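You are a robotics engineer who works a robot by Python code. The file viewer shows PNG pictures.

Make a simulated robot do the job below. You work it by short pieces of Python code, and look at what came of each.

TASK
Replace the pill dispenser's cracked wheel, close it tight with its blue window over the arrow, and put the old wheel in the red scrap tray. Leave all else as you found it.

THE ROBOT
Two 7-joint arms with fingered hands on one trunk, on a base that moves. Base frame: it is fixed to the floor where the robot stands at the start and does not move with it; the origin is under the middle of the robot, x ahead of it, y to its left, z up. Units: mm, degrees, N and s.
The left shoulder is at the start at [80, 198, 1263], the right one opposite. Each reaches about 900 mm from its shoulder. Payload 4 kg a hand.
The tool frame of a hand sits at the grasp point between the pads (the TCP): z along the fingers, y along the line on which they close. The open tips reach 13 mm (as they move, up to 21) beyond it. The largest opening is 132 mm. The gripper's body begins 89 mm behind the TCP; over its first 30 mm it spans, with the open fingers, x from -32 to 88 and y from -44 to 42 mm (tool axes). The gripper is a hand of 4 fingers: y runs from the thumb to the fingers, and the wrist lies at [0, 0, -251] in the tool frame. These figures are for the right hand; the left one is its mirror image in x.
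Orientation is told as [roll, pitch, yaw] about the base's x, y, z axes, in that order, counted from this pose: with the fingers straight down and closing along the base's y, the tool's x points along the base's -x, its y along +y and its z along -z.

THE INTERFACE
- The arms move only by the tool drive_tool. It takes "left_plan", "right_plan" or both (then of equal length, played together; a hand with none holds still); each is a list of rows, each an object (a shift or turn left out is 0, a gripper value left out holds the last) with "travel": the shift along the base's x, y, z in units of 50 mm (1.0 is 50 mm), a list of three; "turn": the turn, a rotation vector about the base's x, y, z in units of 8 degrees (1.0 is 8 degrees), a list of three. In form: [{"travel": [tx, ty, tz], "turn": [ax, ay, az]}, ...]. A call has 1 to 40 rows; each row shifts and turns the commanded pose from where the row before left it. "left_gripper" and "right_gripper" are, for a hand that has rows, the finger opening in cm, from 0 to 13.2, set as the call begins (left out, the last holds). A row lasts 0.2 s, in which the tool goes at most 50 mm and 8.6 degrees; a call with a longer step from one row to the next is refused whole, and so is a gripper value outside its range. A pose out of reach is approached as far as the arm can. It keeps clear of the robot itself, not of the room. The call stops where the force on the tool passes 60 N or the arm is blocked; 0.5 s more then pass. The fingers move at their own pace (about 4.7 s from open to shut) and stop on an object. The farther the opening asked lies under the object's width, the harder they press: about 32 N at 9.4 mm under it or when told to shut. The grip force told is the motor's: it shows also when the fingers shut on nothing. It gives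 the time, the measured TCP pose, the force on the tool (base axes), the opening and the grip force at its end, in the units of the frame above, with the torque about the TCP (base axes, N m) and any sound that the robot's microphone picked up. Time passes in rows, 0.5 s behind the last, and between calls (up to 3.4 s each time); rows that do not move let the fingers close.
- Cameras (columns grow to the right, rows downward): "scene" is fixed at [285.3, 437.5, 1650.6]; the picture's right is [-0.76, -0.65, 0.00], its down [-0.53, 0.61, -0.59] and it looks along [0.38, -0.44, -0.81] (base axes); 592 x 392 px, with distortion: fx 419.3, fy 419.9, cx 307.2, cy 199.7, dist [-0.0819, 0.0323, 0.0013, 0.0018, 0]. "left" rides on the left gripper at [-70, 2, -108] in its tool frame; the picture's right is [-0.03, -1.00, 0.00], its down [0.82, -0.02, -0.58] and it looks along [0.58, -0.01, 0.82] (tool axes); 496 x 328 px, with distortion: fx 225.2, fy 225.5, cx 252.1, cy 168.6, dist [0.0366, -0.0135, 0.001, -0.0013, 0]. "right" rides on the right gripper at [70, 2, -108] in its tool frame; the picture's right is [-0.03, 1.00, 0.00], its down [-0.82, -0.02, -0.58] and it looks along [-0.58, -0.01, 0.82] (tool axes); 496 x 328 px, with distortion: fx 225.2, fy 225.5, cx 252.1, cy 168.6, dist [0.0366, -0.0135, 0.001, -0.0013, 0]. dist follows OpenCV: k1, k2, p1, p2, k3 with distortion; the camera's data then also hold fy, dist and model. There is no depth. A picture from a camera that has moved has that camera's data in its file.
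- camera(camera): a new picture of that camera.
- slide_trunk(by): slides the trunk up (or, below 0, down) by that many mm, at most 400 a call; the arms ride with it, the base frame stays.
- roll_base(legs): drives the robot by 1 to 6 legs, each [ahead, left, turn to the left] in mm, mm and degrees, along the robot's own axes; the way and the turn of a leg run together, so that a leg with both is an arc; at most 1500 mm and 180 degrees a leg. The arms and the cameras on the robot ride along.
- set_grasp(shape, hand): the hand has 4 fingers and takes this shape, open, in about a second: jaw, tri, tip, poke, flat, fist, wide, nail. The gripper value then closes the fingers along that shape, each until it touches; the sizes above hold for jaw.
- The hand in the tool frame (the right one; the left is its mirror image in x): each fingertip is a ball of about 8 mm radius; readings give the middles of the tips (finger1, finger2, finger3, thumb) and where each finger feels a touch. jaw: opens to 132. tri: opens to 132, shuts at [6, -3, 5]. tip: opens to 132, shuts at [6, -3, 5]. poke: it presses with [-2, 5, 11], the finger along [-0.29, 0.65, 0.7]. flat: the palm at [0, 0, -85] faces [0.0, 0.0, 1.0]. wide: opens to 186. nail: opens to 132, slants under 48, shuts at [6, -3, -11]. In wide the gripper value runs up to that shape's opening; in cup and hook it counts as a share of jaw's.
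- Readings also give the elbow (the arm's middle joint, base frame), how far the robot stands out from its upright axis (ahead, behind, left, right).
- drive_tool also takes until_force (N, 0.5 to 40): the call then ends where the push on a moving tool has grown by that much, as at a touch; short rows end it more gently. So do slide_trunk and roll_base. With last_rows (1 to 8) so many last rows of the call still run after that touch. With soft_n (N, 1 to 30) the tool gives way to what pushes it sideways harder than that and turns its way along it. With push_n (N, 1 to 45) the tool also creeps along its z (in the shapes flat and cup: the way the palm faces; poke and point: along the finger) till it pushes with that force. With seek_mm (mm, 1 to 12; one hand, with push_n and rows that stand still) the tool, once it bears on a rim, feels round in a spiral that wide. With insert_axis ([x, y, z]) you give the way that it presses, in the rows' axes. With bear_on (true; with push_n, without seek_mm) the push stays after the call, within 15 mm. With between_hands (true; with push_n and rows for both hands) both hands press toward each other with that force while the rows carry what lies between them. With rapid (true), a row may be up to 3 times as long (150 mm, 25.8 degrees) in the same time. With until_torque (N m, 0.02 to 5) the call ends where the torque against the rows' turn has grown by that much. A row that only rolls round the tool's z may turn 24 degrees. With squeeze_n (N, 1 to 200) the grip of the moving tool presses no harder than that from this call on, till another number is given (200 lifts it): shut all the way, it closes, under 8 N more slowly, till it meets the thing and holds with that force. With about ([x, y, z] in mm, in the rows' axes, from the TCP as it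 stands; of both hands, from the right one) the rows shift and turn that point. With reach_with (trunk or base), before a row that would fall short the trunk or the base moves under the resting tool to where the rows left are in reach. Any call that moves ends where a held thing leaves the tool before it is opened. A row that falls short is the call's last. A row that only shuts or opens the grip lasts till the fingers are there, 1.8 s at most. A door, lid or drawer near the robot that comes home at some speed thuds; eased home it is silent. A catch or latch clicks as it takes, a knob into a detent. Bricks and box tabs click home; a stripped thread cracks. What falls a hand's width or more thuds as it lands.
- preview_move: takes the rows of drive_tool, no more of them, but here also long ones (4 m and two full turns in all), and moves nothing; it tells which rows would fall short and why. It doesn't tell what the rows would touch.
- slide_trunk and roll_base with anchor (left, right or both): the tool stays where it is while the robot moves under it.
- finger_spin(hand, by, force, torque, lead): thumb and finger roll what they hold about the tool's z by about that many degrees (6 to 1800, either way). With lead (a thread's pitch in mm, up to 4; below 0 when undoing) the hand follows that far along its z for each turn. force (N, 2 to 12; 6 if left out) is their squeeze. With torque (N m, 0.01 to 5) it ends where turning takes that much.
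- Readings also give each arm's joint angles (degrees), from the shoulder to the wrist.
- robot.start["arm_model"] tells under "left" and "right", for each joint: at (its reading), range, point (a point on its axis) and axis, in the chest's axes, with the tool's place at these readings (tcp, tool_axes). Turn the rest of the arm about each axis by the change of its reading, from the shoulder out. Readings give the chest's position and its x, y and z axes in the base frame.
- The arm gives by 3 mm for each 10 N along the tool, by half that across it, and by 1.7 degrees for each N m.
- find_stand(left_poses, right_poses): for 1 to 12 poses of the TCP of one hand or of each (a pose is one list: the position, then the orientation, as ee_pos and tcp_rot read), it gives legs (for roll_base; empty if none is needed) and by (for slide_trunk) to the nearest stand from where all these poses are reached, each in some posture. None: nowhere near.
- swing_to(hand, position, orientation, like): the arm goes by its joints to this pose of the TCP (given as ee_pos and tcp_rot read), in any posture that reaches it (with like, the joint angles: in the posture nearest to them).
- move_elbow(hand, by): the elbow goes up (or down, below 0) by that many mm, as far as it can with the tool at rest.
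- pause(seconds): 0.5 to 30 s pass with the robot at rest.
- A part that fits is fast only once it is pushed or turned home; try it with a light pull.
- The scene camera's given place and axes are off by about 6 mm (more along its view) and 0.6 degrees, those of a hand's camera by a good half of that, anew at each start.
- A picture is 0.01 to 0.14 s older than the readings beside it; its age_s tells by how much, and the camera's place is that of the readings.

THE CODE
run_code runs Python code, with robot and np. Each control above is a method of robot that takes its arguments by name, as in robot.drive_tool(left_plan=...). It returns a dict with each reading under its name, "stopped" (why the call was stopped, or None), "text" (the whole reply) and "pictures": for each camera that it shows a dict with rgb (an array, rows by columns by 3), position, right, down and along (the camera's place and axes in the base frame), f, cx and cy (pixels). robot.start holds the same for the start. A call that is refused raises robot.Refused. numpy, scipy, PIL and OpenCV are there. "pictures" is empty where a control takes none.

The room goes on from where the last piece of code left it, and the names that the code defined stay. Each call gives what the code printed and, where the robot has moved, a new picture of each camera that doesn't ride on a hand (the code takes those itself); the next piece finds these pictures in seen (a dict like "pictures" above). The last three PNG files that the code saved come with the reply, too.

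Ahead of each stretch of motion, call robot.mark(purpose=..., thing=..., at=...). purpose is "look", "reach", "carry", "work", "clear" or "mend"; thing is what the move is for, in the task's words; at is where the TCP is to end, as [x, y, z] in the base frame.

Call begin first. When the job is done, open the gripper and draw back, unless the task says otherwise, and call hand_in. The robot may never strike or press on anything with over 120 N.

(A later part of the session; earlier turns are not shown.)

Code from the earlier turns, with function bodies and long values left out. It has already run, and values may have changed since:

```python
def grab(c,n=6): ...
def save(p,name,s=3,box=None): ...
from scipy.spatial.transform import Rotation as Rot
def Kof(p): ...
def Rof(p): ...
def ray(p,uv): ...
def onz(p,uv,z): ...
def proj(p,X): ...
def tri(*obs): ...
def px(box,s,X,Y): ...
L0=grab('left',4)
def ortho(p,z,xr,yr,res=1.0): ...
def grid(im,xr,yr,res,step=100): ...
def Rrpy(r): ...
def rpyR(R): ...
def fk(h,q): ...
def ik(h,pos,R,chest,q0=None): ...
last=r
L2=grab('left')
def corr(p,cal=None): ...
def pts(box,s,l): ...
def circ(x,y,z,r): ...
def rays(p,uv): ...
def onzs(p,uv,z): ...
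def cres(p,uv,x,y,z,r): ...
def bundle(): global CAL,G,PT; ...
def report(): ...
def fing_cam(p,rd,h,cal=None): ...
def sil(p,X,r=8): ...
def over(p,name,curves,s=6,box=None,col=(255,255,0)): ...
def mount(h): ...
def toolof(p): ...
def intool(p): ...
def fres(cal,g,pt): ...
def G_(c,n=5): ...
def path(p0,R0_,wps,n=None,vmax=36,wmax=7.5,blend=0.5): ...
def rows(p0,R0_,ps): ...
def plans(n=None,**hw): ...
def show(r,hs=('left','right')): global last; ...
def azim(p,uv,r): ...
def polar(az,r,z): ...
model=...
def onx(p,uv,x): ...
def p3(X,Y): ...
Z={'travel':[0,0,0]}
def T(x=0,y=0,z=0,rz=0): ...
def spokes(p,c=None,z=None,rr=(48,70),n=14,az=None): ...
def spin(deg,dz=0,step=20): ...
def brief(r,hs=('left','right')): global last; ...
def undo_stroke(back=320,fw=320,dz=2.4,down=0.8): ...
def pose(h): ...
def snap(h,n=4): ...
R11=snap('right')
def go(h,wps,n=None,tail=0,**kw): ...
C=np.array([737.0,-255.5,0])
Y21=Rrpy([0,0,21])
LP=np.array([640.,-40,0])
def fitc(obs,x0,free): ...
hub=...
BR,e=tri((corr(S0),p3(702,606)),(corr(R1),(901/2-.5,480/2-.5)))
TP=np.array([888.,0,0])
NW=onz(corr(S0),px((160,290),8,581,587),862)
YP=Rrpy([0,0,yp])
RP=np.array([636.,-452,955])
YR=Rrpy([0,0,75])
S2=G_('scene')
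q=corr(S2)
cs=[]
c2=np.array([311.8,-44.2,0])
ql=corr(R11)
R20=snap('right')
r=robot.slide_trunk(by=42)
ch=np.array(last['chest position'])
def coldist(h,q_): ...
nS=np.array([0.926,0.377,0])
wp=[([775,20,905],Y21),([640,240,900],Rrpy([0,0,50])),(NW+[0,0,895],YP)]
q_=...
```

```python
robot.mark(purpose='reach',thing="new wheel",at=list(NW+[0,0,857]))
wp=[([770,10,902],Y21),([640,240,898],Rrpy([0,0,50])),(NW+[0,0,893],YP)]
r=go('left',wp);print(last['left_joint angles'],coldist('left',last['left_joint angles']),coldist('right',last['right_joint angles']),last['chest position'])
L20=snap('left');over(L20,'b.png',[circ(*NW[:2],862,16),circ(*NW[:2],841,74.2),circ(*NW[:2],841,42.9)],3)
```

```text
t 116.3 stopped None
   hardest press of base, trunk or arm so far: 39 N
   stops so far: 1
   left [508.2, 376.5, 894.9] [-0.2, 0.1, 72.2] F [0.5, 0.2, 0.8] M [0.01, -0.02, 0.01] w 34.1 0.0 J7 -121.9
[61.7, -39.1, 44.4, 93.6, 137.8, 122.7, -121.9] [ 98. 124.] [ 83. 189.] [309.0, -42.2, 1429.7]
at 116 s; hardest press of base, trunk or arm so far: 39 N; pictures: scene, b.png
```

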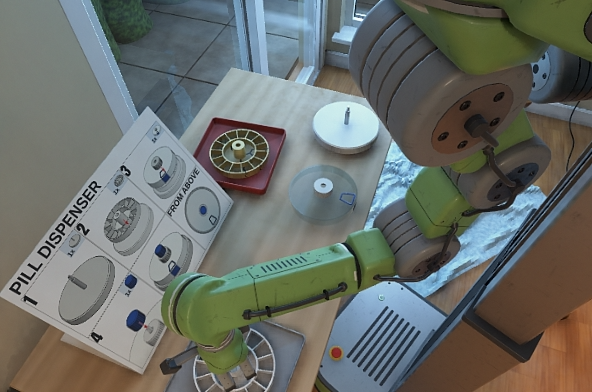

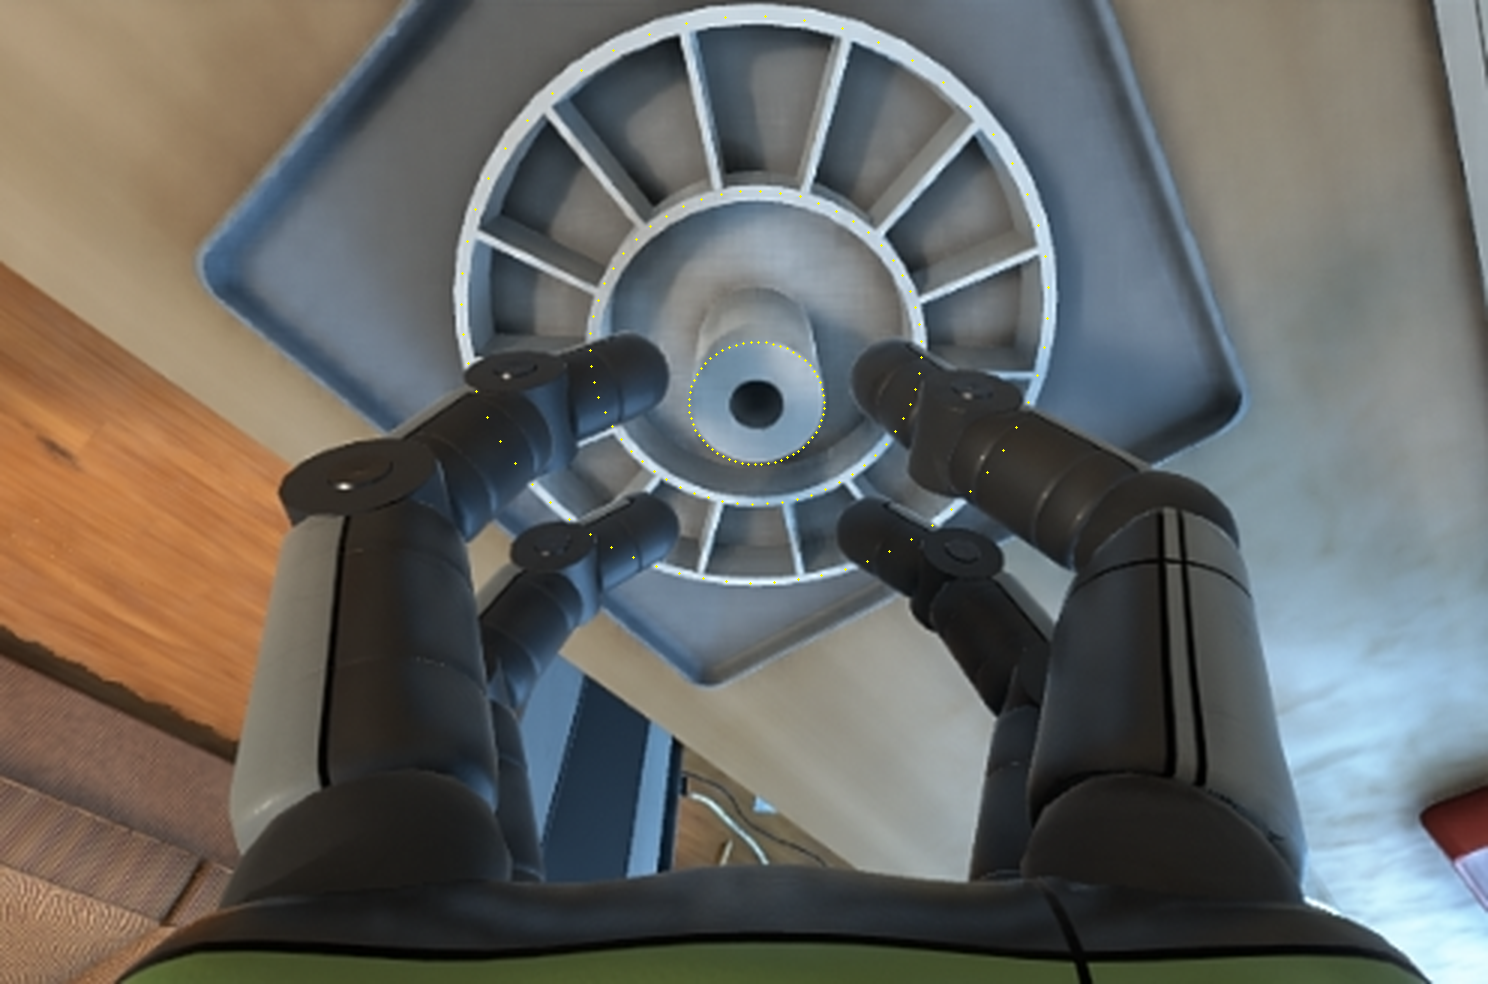

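```python
r=go('left',[(NW+[0,0,856],YP,15)])
r=robot.drive_tool(left_plan=[Z],left_gripper=0,squeeze_n=16);brief(r,['left']);print(r['left_fingertips'],r.get('left_touch'))
L21=snap('left');print(pose('left')[0],last['left_joint angles'])
over(L21,'b.png',[circ(*NW[:2],862,16),circ(*NW[:2],841,74.2),circ(*NW[:2],841,42.9)],3)
ch=np.array(last['chest position'])
wp=[(NW+[0,0,884],YP,18),([585,330,888],Rrpy([0,0,62])),([655,205,890],Rrpy([0,0,48])),([700,90,925],Rrpy([0,0,38])),([725,-100,958],Rrpy([0,0,26])),(C+[0,0,955],Y21)]
q_=last['left_joint angles']
for p,R in path(*pose('left'),wp):
    q_,e=ik('left',p,R,ch,q_);print(p.round(0),q_.round(0),round(e,1),coldist('left',q_),'sheet',round((BR-p)@nS+(p[2]-36-822)*.57-76),'knob',round(np.hypot(*(p-LP)[:2])-98),round(p[2]-36-864))
```

```text
t 117.6 stopped None
   hardest press of base, trunk or arm so far: 39 N
   stops so far: 1
   left [508.2, 375.4, 855.1] [0.2, 0.0, 72.4] F [0.0, 0.1, 0.3] M [-0.03, 0.03, -0.01] w 34.1 0.0 J7 -116.6
t 119.4 stopped None
   hardest press of base, trunk or arm so far: 39 N
   stops so far: 1
   left [508.4, 375.5, 855.5] [0.2, -0.1, 72.3] F [-0.03, 0.06, 0.34] M [0.0, 0.0, -0.02] w 8.0 11.7 J7 -116.6
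[[-18.4, 11.5, 3.6], [18.1, 8.7, 4.5], [17.9, -8.1, 4.4], [-18.7, -8.9, 4.4]] [[-14.0, 8.0, 3.5], [14.0, 5.9, 4.9], [14.6, -6.4, 4.3], [-14.8, -5.9, 4.6]]
[507.85 374.9  855.17] [61.2, -36.1, 38.5, 90.8, 142.3, 113.9, -116.6]
[508. 375. 860.] [  61.  -24.   15.  107.  138.  121. -120.] 0.0 [116. 122.] sheet 88 knob 338 -40
[509. 375. 872.] [  61.  -25.   18.  107.  136.  124. -122.] 0.0 [114. 122.] sheet 94 knob 337 -28
[522. 367. 883.] [  58.  -27.   21.  107.  135.  127. -122.] 0.0 [108. 120.] sheet 91 knob 326 -17
[548. 352. 886.] [  51.  -27.   22.  106.  134.  128. -119.] 0.0 [101. 117.] sheet 74 knob 304 -14
[576. 332. 887.] [  43.  -26.   23.  106.  134.  128. -116.] 0.0 [ 95. 118.] sheet 56 knob 279 -13
[598. 306. 888.] [  35.  -26.   22.  106.  134.  128. -112.] 0.0 [ 91. 116.] sheet 46 knob 250 -12
[616. 276. 889.] [  28.  -26.   22.  106.  134.  129. -108.] 0.0 [ 89. 113.] sheet 42 knob 218 -11
[633. 245. 889.] [  20.  -25.   22.  106.  134.  129. -104.] 0.0 [ 90. 117.] sheet 38 knob 187 -11
[649. 214. 891.] [  13.  -24.   23.  105.  133.  130. -100.] 0.0 [ 94. 125.] sheet 35 knob 157 -9
[663. 183. 897.] [  6. -24.  26. 102. 132. 131. -97.] 0.0 [ 97. 135.] sheet 37 knob 127 -3
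[676. 152. 906.] [ -1. -26.  32.  98. 132. 132. -94.] 0.0 [100. 147.] sheet 43 knob 97 6
[688. 121. 916.] [ -7. -27.  40.  92. 131. 132. -91.] 0.0 [103. 160.] sheet 49 knob 70 16
[698.  89. 924.] [-12. -27.  46.  85. 132. 132. -88.] 0.0 [109. 173.] sheet 56 knob 43 24
[705.  55. 931.] [-18. -26.  51.  80. 132. 132. -85.] 0.0 [116. 184.] sheet 67 knob 17 31
[709.  21. 937.] [-23. -25.  54.  74. 132. 131. -81.] 0.0 [123. 195.] sheet 79 knob -6 37
[714. -13. 943.] [-27. -22.  57.  69. 133. 131. -78.] 0.0 [131. 207.] sheet 91 knob -20 43
[718. -47. 949.] [-32. -18.  58.  63. 133. 130. -76.] 0.0 [138. 220.] sheet 103 knob -20 49
[722. -82. 954.] [-35. -14.  59.  57. 134. 129. -74.] 0.0 [145. 234.] sheet 115 knob -6 54
[ 726. -116.  957.] [-39.  -8.  57.  53. 135. 127. -71.] 0.0 [152. 248.] sheet 126 knob 17 57
[ 729. -151.  957.] [-42.  -1.  52.  49. 136. 126. -68.] 0.0 [161. 262.] sheet 137 knob 44 57
[ 732. -186.  956.] [-45.   8.  43.  49. 136. 125. -66.] 0.0 [172. 275.] sheet 147 knob 74 56
[ 734. -221.  956.] [-47.  19.  30.  51. 136. 125. -64.] 0.0 [187. 288.] sheet 157 knob 106 56
[ 736. -247.  955.] [-49.  28.  18.  53. 137. 123. -63.] 0.0 [200. 296.] sheet 165 knob 130 55
[ 737. -256.  955.] [-50.  31.  15.  52. 138. 122. -62.] 0.0 [204. 299.] sheet 167 knob 138 55
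at 119 s; hardest press of base, trunk or arm so far: 39 N; pictures: scene, b.png
```

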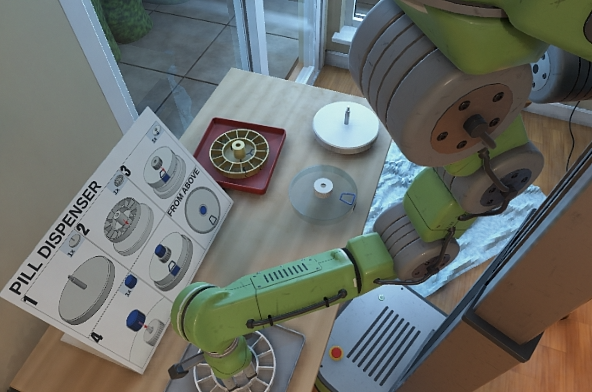

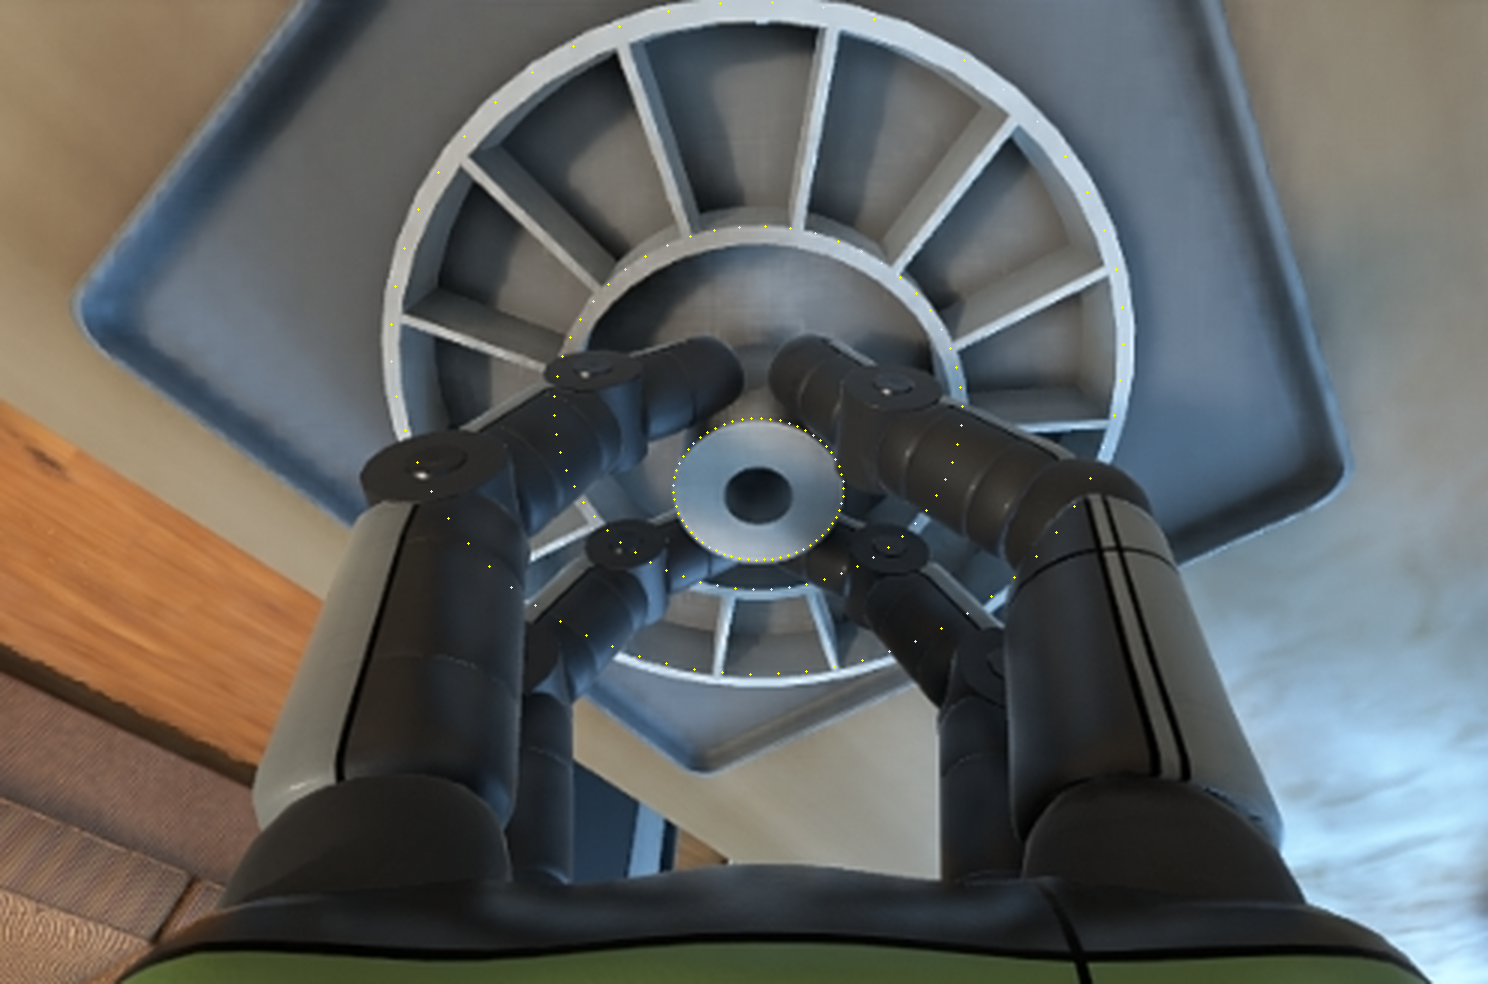

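```python
robot.mark(purpose='carry',thing="new wheel",at=list(C+[0,0,880]))
qa=last['left_joint angles'];qb,_=ik('left',pose('left')[0],YP,ch,qa);dz=fk('left',qb)[2][3,2]-fk('left',qa)[2][3,2];print(dz)
r=robot.move_elbow(hand='left',by=float(np.clip(dz,-35,-15)));brief(r,['left']);print(r['left_joint angles'])
if r['left_joint angles'][1]>-31:
    r=go('left',wp);print(r['left_joint angles'],r['left_touch'],r['chest position'],coldist('right',r['right_joint angles']))
    L22=snap('left');R22=snap('right');print(pose('left')[0])
    over(L22,'b.png',[],3);over(R22,'a.png',[],8,(160,150,320,300))
```

```text
-24.040524607076577
t 120.3 stopped None
   hardest press of base, trunk or arm so far: 39 N
   stops so far: 1
   left [507.5, 375.9, 856.0] [0.2, -0.1, 72.3] F [0.3, -0.4, 1.1] M [-0.04, 0.01, -0.02] w 8.0 11.0 J7 -116.6
[61.3, -36.0, 38.5, 90.7, 142.3, 113.9, -116.6]
at 120 s; hardest press of base, trunk or arm so far: 39 N; pictures: scene
```

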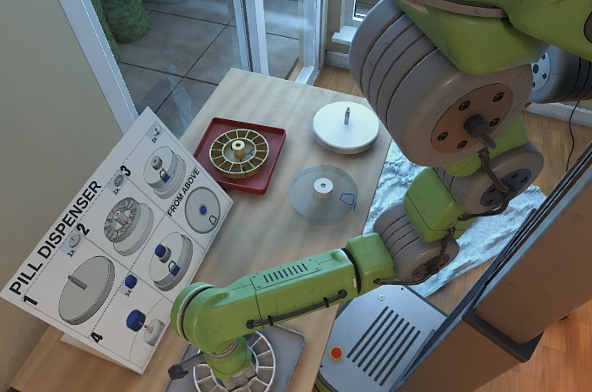

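```python
print(last['text'])
def track(h,q_,p,R,ch):
    q_=np.array(q_,float)
    for it in range(30):
        def err(q):
            a_,b_,_=fk(h,q);return np.r_[a_+ch-p,Rot.from_matrix(b_@R.T).as_rotvec()*300]
        e=err(q_);J=np.array([(err(q_+d*.01)-e)/.01 for d in np.eye(7)]).T
        q_=q_-0.4*np.linalg.pinv(J)@e
    return q_
def drum(h,q_,Rr=54,hh=45):
    j=fk(h,q_)[2][2];a_=np.radians(q_[0]);c_=np.array([j[0],abs(j[1])]);u=np.array([np.cos(a_),np.sin(a_)]);w=np.array([-u[1],u[0]])
    B=np.array([c_-Rr*u+t*w for t in np.linspace(-hh,hh,41)]+[c_+t*u+s_*hh*w for t in np.linspace(-Rr,Rr,21) for s_ in(-1,1)])
    dx=B[:,0]+70;dy=B[:,1]-135
    return round(np.where((dx>0)&(dy>0),np.hypot(dx,dy),np.maximum(dx,dy)).min())
print('contact pose',drum('right',[37.0,-42.9,58.4,97.8,118.0,150.1,-73.8]))
print('way here, traced back')
q_=[61.7,-39.1,44.4,93.6,137.8,122.7,-121.9]
for p,R in path(np.array([888,0,893.]),Y21,[([770,10,902],Y21),([640,240,898],Rrpy([0,0,50])),(NW+[0,0,893],YP)])[::-1]:
    q_=track('left',q_,p,R,ch);print(p.round(0),q_.round(0),coldist('left',q_),drum('left',q_))
print('way back')
q_=last['left_joint angles']
for p,R in path(*pose('left'),wp)[:14]:
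    q_=track('left',q_,p,R,ch);print(p.round(0),q_.round(0),coldist('left',q_),drum('left',q_))
```

```text
clock: 120.3
left_ee_pos: [507.5, 375.9, 856.0]
left_tcp_rot: [0.2, -0.1, 72.3]
left_force: [0.3, -0.4, 1.1]
left_wrist_torque: [-0.04, 0.01, -0.02]
left_width: 8.0
left_gripper_force: 11.0
left_shape: jaw
left_fingertips: [[-18.4, 11.5, 3.6], [18.1, 8.7, 4.5], [19.0, -9.9, 4.1], [-18.7, -8.9, 4.4]]
left_touch: [[-13.6, 9.3, 3.9], [13.6, 6.1, 3.9], [13.8, -6.3, 5.2], [-15.8, -6.3, 3.8]]
left_joint angles: [61.3, -36.0, 38.5, 90.7, 142.3, 113.9, -116.6]
left_elbow: [360.3, 106.3, 1126.3]
right_ee_pos: [633.6, -452.5, 991.7]
right_tcp_rot: [-0.1, -0.1, 74.9]
right_force: [-0.3, 0.1, -1.0]
right_wrist_torque: [0.01, -0.02, -0.01]
right_width: 8.8
right_gripper_force: 17.9
right_shape: jaw
right_fingertips: [[18.5, 9.4, 3.9], [-17.5, 7.2, 2.8], [-17.9, -7.8, 3.5], [19.6, -7.9, 3.3]]
right_touch: [[13.8, 7.7, 6.0], [-14.2, 5.9, 3.6], [-14.1, -5.5, 5.9], [14.2, -5.3, 3.2]]
right_joint angles: [41.1, -31.2, 61.6, 82.5, 119.7, 148.3, -86.3]
right_elbow: [411.6, -262.0, 1155.3]
trunk travel left (down, up): [-840.0, 0.0]
robot x, y, heading: [309.0, -39.1, 0.1]
stands out: [383.0, 275.0, 512.0, 504.0]
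chest position: [309.0, -42.3, 1429.8]
chest axes: [[1.0, 0.0013, -0.0007], [-0.0013, 1.0, 0.0002], [0.0007, -0.0002, 1.0]]
hardest press of base, trunk or arm so far: 39 N
stops so far: 1
contact pose -9
way here, traced back
[508. 376. 893.] [  61.  -39.   44.   94.  138.  122. -121.] [ 98. 122.] 32
[514. 369. 893.] [  59.  -40.   44.   94.  138.  122. -120.] [ 94. 119.] 28
[533. 350. 894.] [  53.  -41.   43.   96.  138.  122. -117.] [ 83. 110.] 15
[558. 324. 895.] [  45.  -41.   43.   96.  138.  122. -113.] [ 70. 102.] 0
[583. 299. 896.] [  36.  -40.   43.   96.  137.  123. -109.] [61. 99.] -4
[608. 273. 897.] [  28.  -39.   43.   96.  137.  124. -106.] [ 57. 104.] 2
[632. 247. 898.] [  20.  -36.   42.   94.  136.  124. -103.] [ 62. 115.] 7
[652. 218. 898.] [  13.  -34.   42.   92.  136.  125. -100.] [ 70. 127.] 11
[670. 187. 899.] [  6. -32.  42.  90. 136. 126. -97.] [ 81. 140.] 12
[688. 156. 899.] [ -0. -29.  42.  88. 135. 126. -95.] [ 93. 156.] 23
[705. 125. 900.] [ -6. -25.  41.  85. 135. 127. -94.] [106. 173.] 37
[723.  93. 901.] [-11. -20.  40.  81. 135. 127. -93.] [118. 191.] 50
[740.  62. 901.] [-15. -15.  39.  77. 135. 126. -92.] [130. 211.] 62
[759.  32. 902.] [-18.  -9.  38.  72. 136. 125. -92.] [142. 232.] 74
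[784.  12. 901.] [-20.  -2.  35.  66. 137. 123. -91.] [156. 257.] 87
[817.   6. 898.] [-19.   6.  31.  59. 140. 119. -90.] [175. 288.] 104
[852.   3. 896.] [-18.  15.  26.  52. 142. 114. -88.] [197. 322.] 128
[879.   1. 894.] [-18.  23.  21.  46. 145. 109. -87.] [216. 349.] 148
way back
[507. 375. 860.] [  61.  -37.   39.   91.  142.  114. -117.] [100. 122.] 35
[509. 375. 873.] [  61.  -38.   41.   92.  140.  117. -118.] [ 99. 122.] 33
[522. 367. 883.] [  57.  -38.   42.   93.  139.  120. -118.] [ 93. 119.] 26
[549. 351. 886.] [  50.  -38.   42.   93.  139.  121. -115.] [ 83. 116.] 14
[577. 331. 888.] [  43.  -37.   42.   93.  138.  121. -112.] [ 75. 116.] 4
[599. 305. 888.] [  35.  -37.   42.   93.  138.  122. -108.] [ 67. 114.] 4
[616. 275. 889.] [  28.  -37.   41.   94.  138.  122. -104.] [ 62. 112.] 7
[633. 244. 889.] [  20.  -36.   41.   93.  138.  123. -100.] [ 64. 115.] 9
[649. 214. 891.] [ 12. -34.  41.  93. 137. 123. -96.] [ 71. 123.] 10
[664. 183. 897.] [  6. -33.  41.  92. 136. 125. -94.] [ 80. 134.] 10
[676. 151. 906.] [ -1. -31.  43.  91. 134. 128. -91.] [ 90. 146.] 22
[688. 120. 916.] [ -7. -29.  44.  89. 133. 131. -90.] [100. 159.] 36
[698.  88. 924.] [-12. -26.  45.  86. 131. 133. -89.] [110. 173.] 49
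[705.  55. 931.] [-18. -23.  45.  84. 130. 135. -87.] [119. 185.] 61
at 120 s; hardest press of base, trunk or arm so far: 39 N; pictures: none, as the robot has not moved
```

```python
wp=[(NW+[0,0,884],YP,18),([591,336,888],Rrpy([0,0,62])),([662,210,893],Rrpy([0,0,48])),([702,90,925],Rrpy([0,0,38])),([725,-100,958],Rrpy([0,0,26])),(C+[0,0,952],Y21)]
r=go('left',wp);print(r['left_joint angles'],r['left_touch'],r['chest position'],coldist('right',r['right_joint angles']))
L22=snap('left');R22=snap('right');print(pose('left')[0])
over(L22,'b.png',[],3);over(R22,'a.png',[circ(C[0],C[1],904,4),circ(C[0],C[1],845,6),circ(C[0],C[1],842,90)],8,(160,130,320,290))
```

```text
t 126.3 stopped None
   hardest press of base, trunk or arm so far: 39 N
   stops so far: 1
   left [737.1, -256.5, 952.5] [-0.3, 0.1, 21.4] F [0.0, -0.1, -1.2] M [0.02, 0.0, -0.02] w 7.4 16.2 J7 -60.0
[-49.7, 27.5, 22.4, 47.8, 139.0, 120.3, -60.0] [[-14.2, 8.5, 5.3], [14.1, 5.7, 6.3], [14.3, -6.0, 6.5], [-14.9, -6.5, 4.4]] [310.3, -43.7, 1428.8] [ 83. 188.]
[ 736.72 -256.79  951.63]
at 126 s; hardest press of base, trunk or arm so far: 39 N; pictures: scene, b.png, a.png
```

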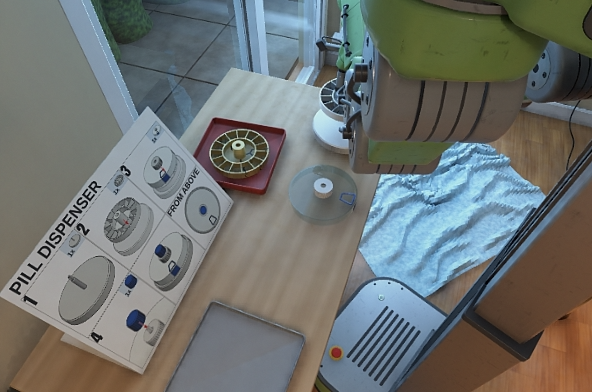

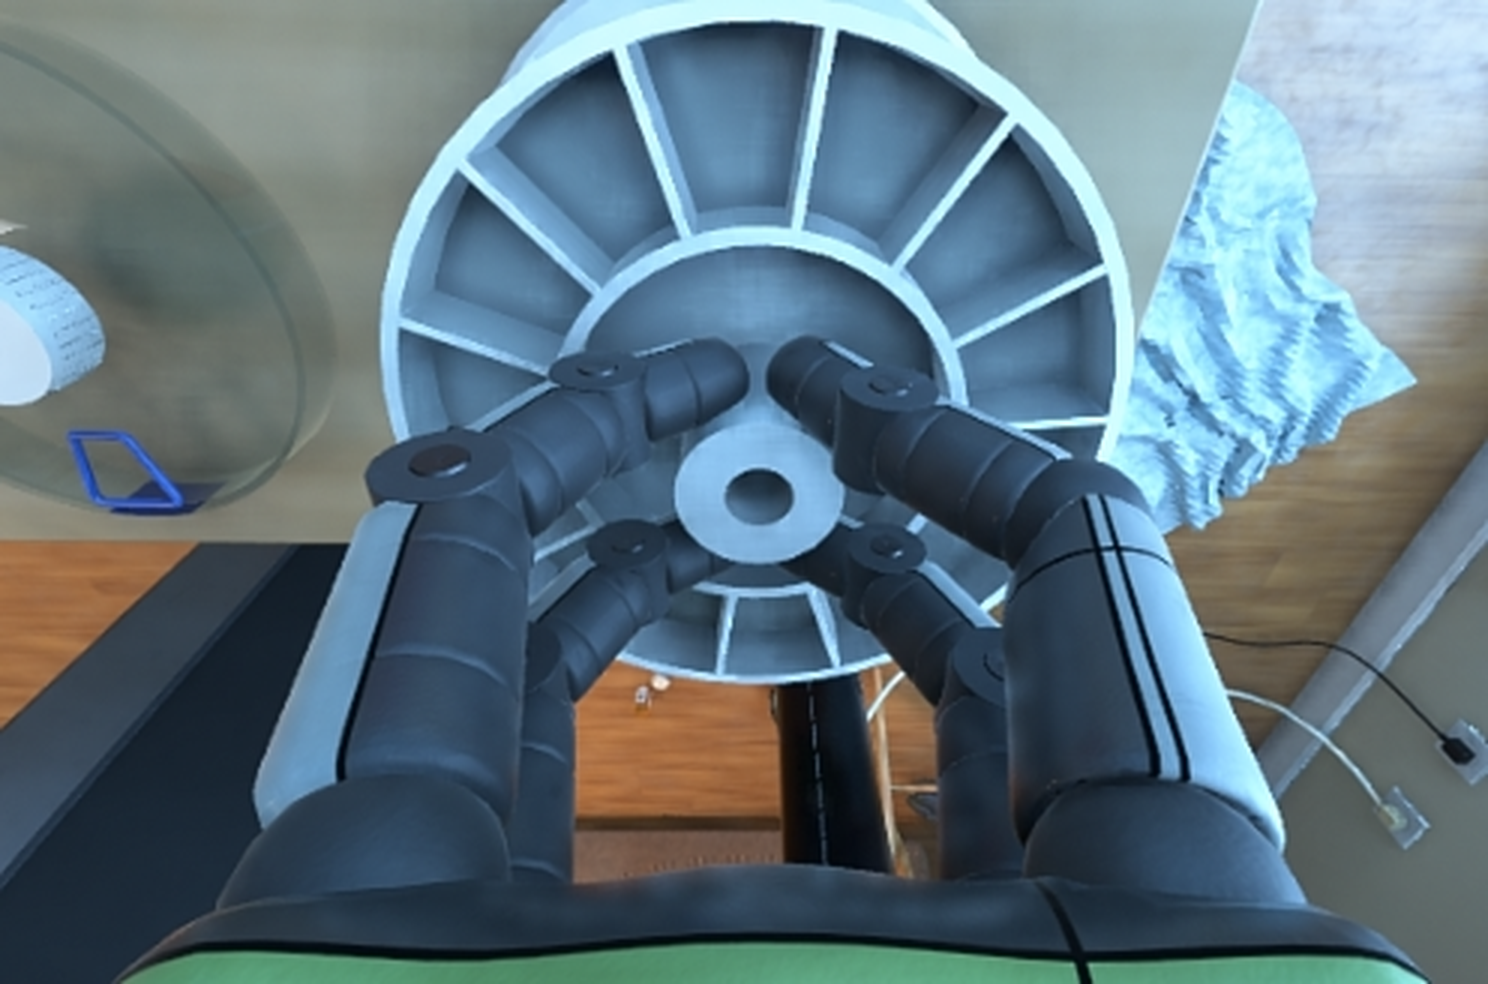

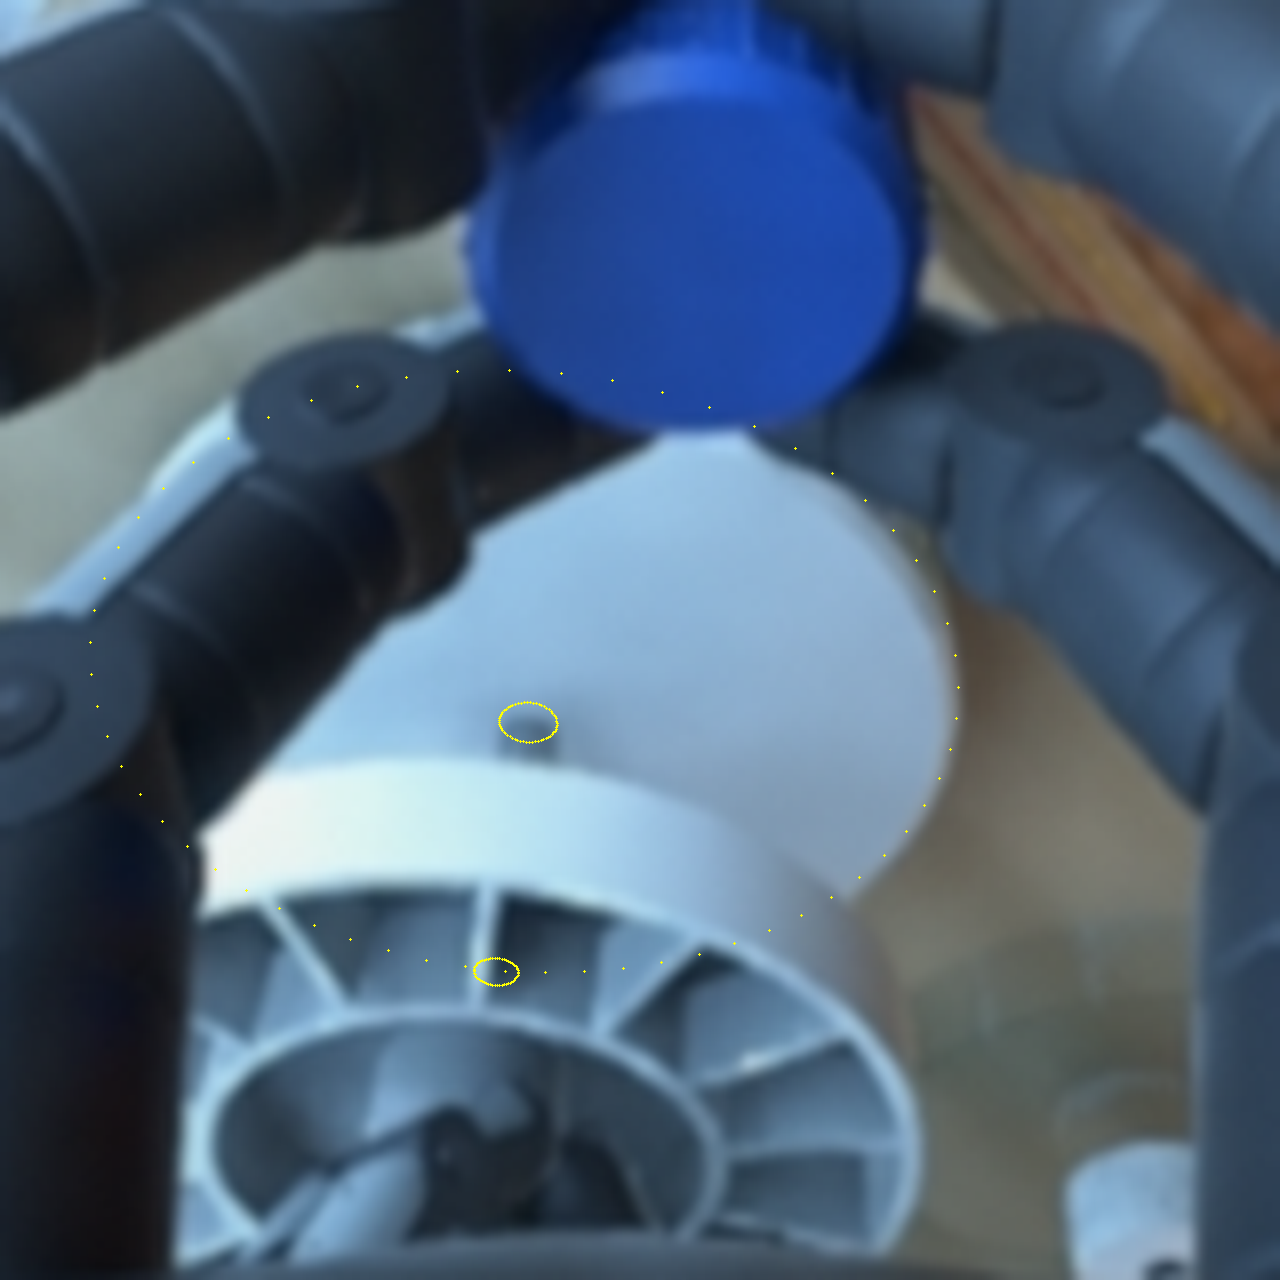

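```python
r=robot.drive_tool(left_plan=[T(0.35,0.45,-4)]*2+[T(z=-4)]*17,until_force=4);brief(r,['left']);print(pose('left')[0])
L23=snap('left');R23=snap('right')
over(L23,'b.png',model(('wo','wi')),3);over(R23,'a.png',model(('wo','wi')),6,(160,130,320,290))
```

```text
t 128.7 stopped stopped in row 10 (left hand): the force on the tool changed by as much as was asked; the commanded pose now lies on the row's line, as far along as the tool got
   hardest press of base, trunk or arm so far: 39 N
   stops so far: 1
   stopped in row 10 (left hand): the force on the tool changed by as much as was asked; the commanded pose now lies on the row's line, as far along as the tool got
   left [737.2, -254.5, 921.3] [0.0, 0.1, 21.4] F [-1.4, -0.2, 0.3] M [-0.03, 0.05, 0.0] w 7.0 16.1 J7 -56.6
[ 737.61 -255.44  921.6 ]
at 129 s; hardest press of base, trunk or arm so far: 39 N; pictures: scene, b.png, a.png
```

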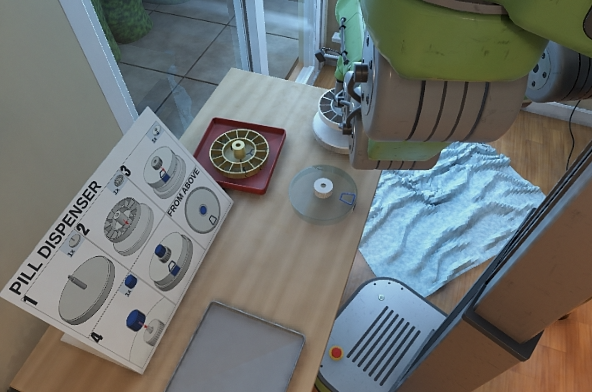

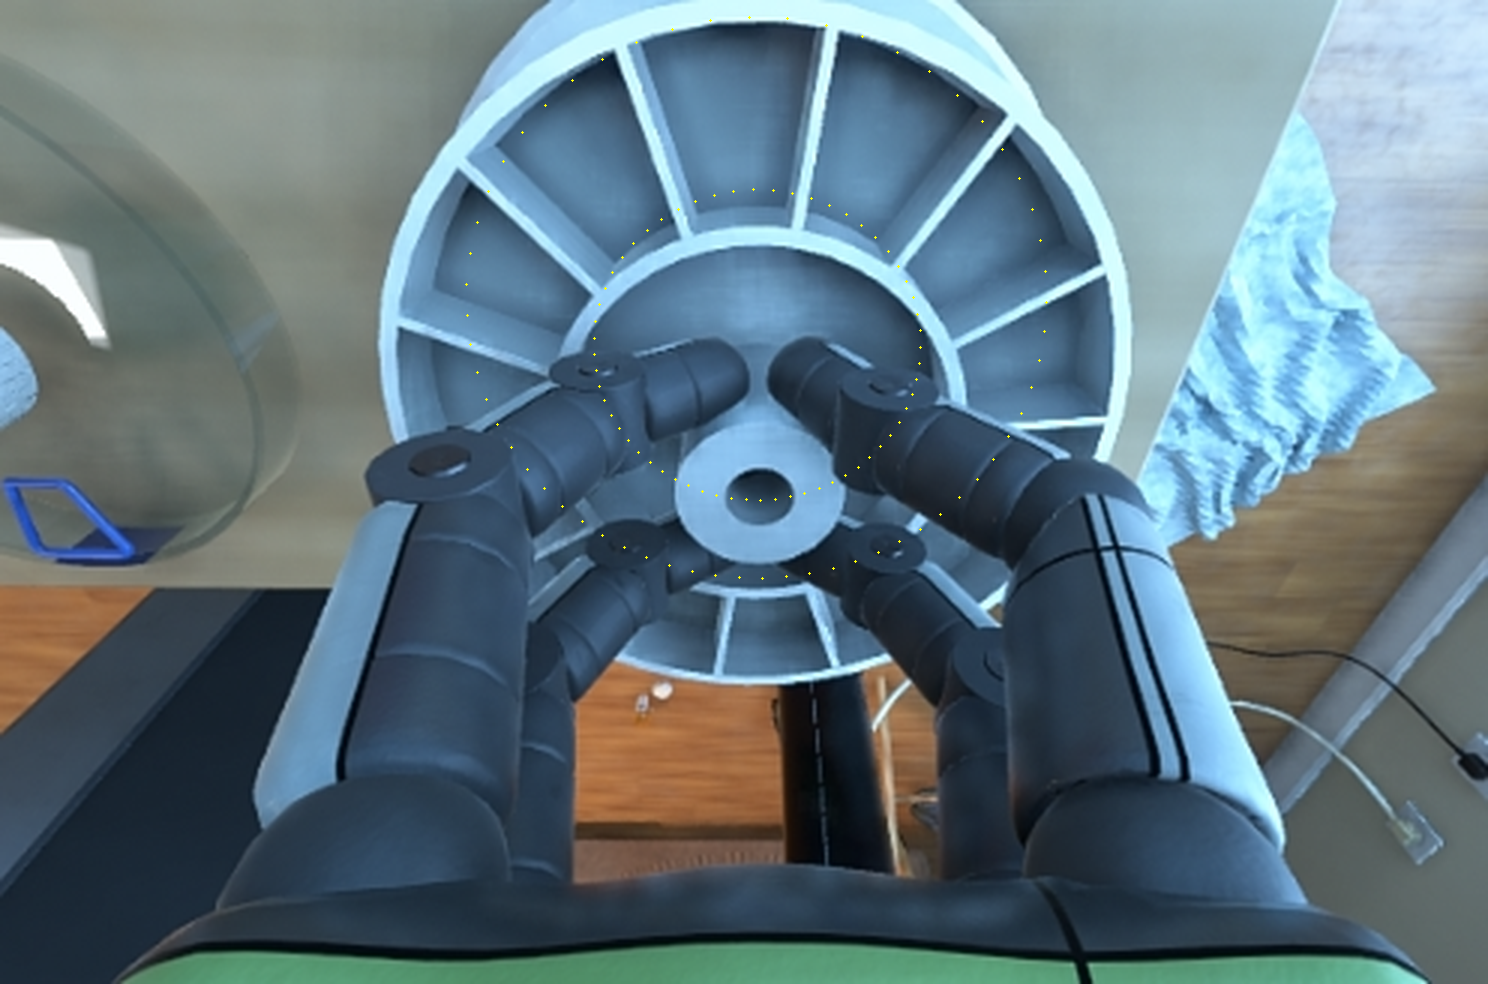

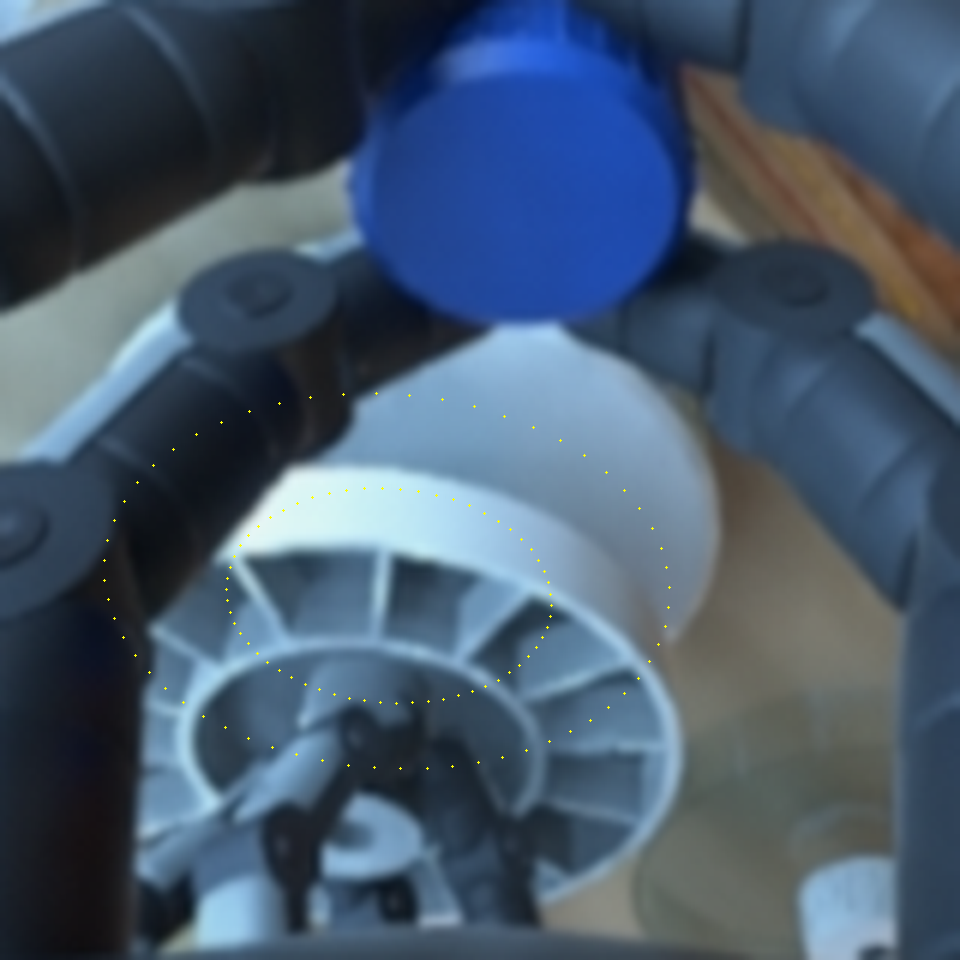

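```python
r=robot.drive_tool(left_plan=[T(-0.7,-0.3,-0.5),T(z=-2.5)]+[T(z=-4)]*11,until_force=6);brief(r,['left']);print(pose('left')[0])
L23=snap('left');R23=snap('right')
over(L23,'b.png',model(('wo','wi')),3);over(R23,'a.png',model(('wo','wi')),6,(160,130,320,290))
```

```text
t 132.1 stopped stopped in row 13 (left hand): the force on the tool changed by as much as was asked; the commanded pose now lies on the row's line, as far along as the tool got
   hardest press of base, trunk or arm so far: 39 N
   stops so far: 1
   stopped in row 13 (left hand): the force on the tool changed by as much as was asked; the commanded pose now lies on the row's line, as far along as the tool got
   left [735.9, -255.2, 878.5] [0.1, 0.0, 21.4] F [-2.3, 0.8, 0.6] M [0.0, -0.01, -0.03] w 7.0 15.9 J7 -51.0
[ 736.27 -255.79  878.54]
at 132 s; hardest press of base, trunk or arm so far: 39 N; pictures: scene, b.png, a.png
```

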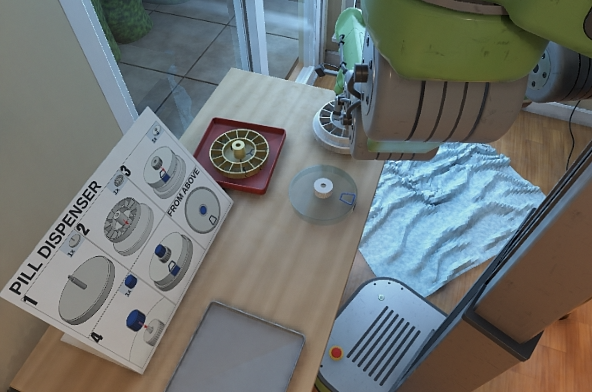

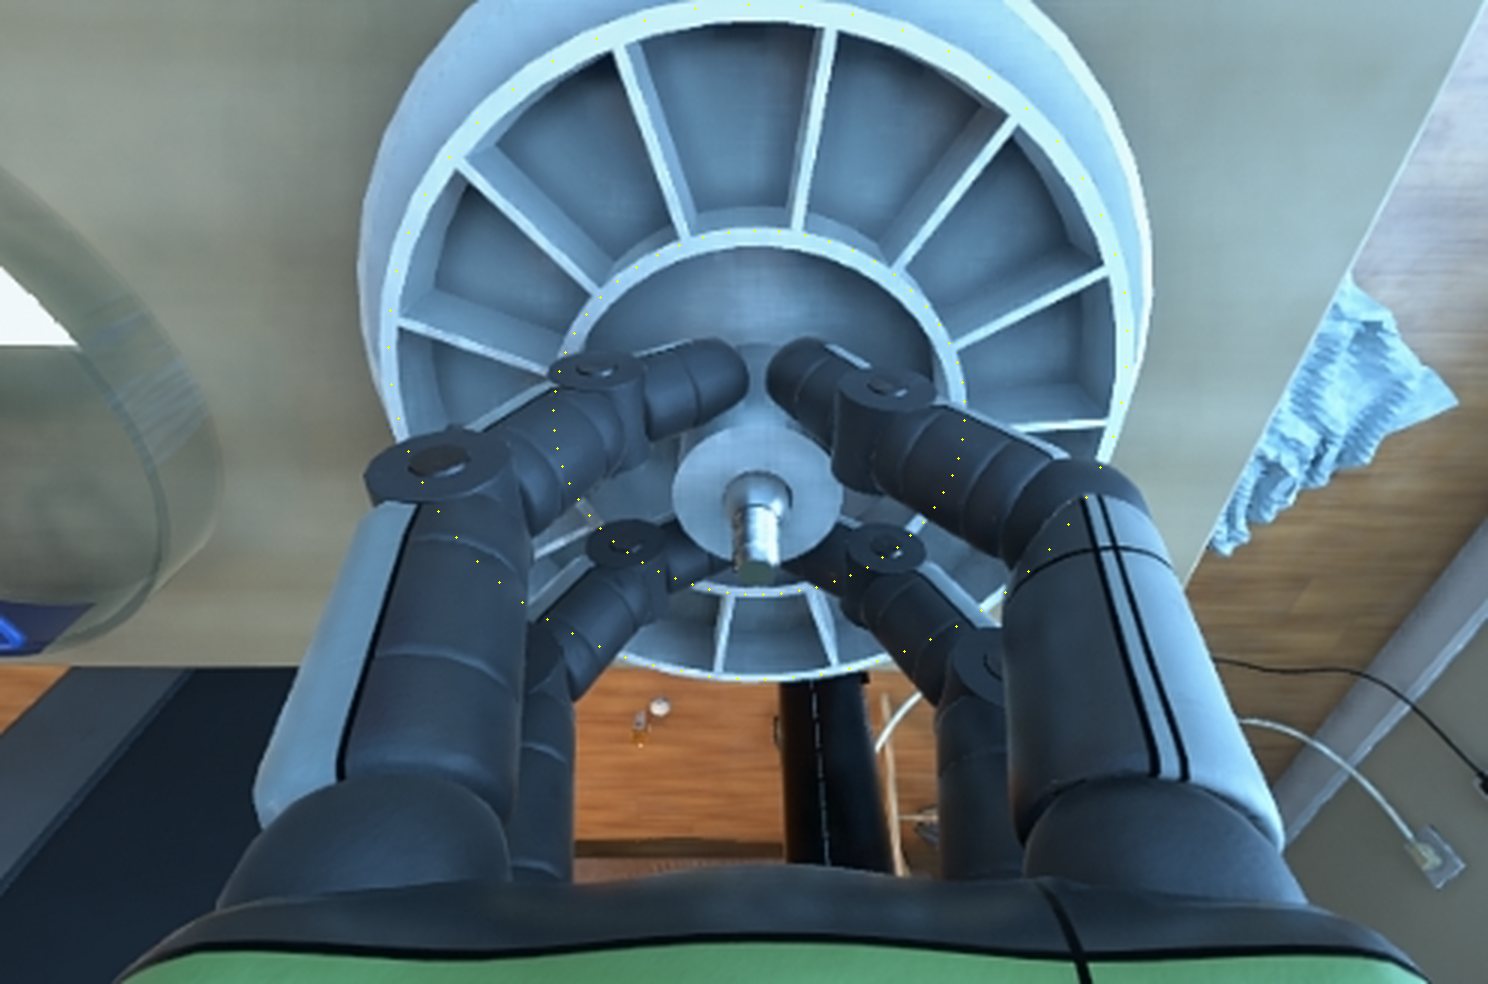

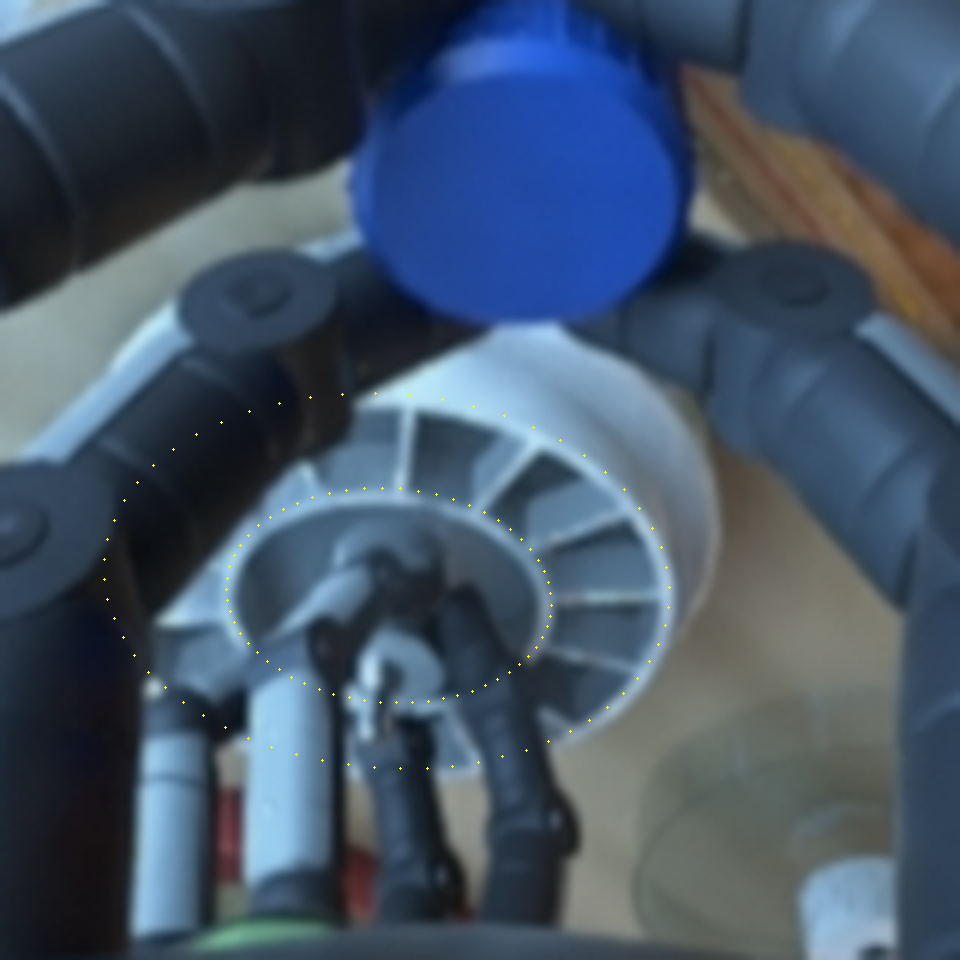

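```python
robot.mark(purpose='clear',thing="new wheel",at=list(C+[0,0,925]))
r=robot.drive_tool(left_plan=[Z],left_gripper=3.0);brief(r,['left'])
L24=snap('left')
robot.mark(purpose='reach',thing="pill dispenser's lid",at=[640.5,-40.4,860])
LP=np.array([640.5,-40.4,0])
r=go('left',[(C+[0,0,928],Y21,22),(C+[-20,45,930],Y21),(LP+[0,0,892],Y21)],left_gripper=4.4)
L25=snap('left');R25=snap('right')
over(L24,'c.png',model(('wo','wi'))+[circ(C[0],C[1],904.2,4),circ(*hub)],3)
over(L25,'b.png',[circ(LP[0],LP[1],863.8,22.2)],3);over(R25,'a.png',model(('wo','wi')),6,(160,130,320,290))
```

```text
t 133.6 stopped None
   hardest press of base, trunk or arm so far: 39 N
   stops so far: 1
   left [737.5, -255.3, 879.0] [0.0, 0.0, 21.4] F [-1.63, 0.1, 0.25] M [-0.02, 0.01, -0.01] w 30.6 0.1 J7 -51.1
t 136.2 stopped None
   hardest press of base, trunk or arm so far: 39 N
   stops so far: 1
   left [640.2, -37.6, 891.9] [-0.3, 0.1, 20.8] F [0.1, 0.8, -0.1] M [-0.01, -0.02, -0.02] w 43.3 0.0 J7 -76.2
at 136 s; hardest press of base, trunk or arm so far: 39 N; pictures: scene, c.png, b.png, a.png
```

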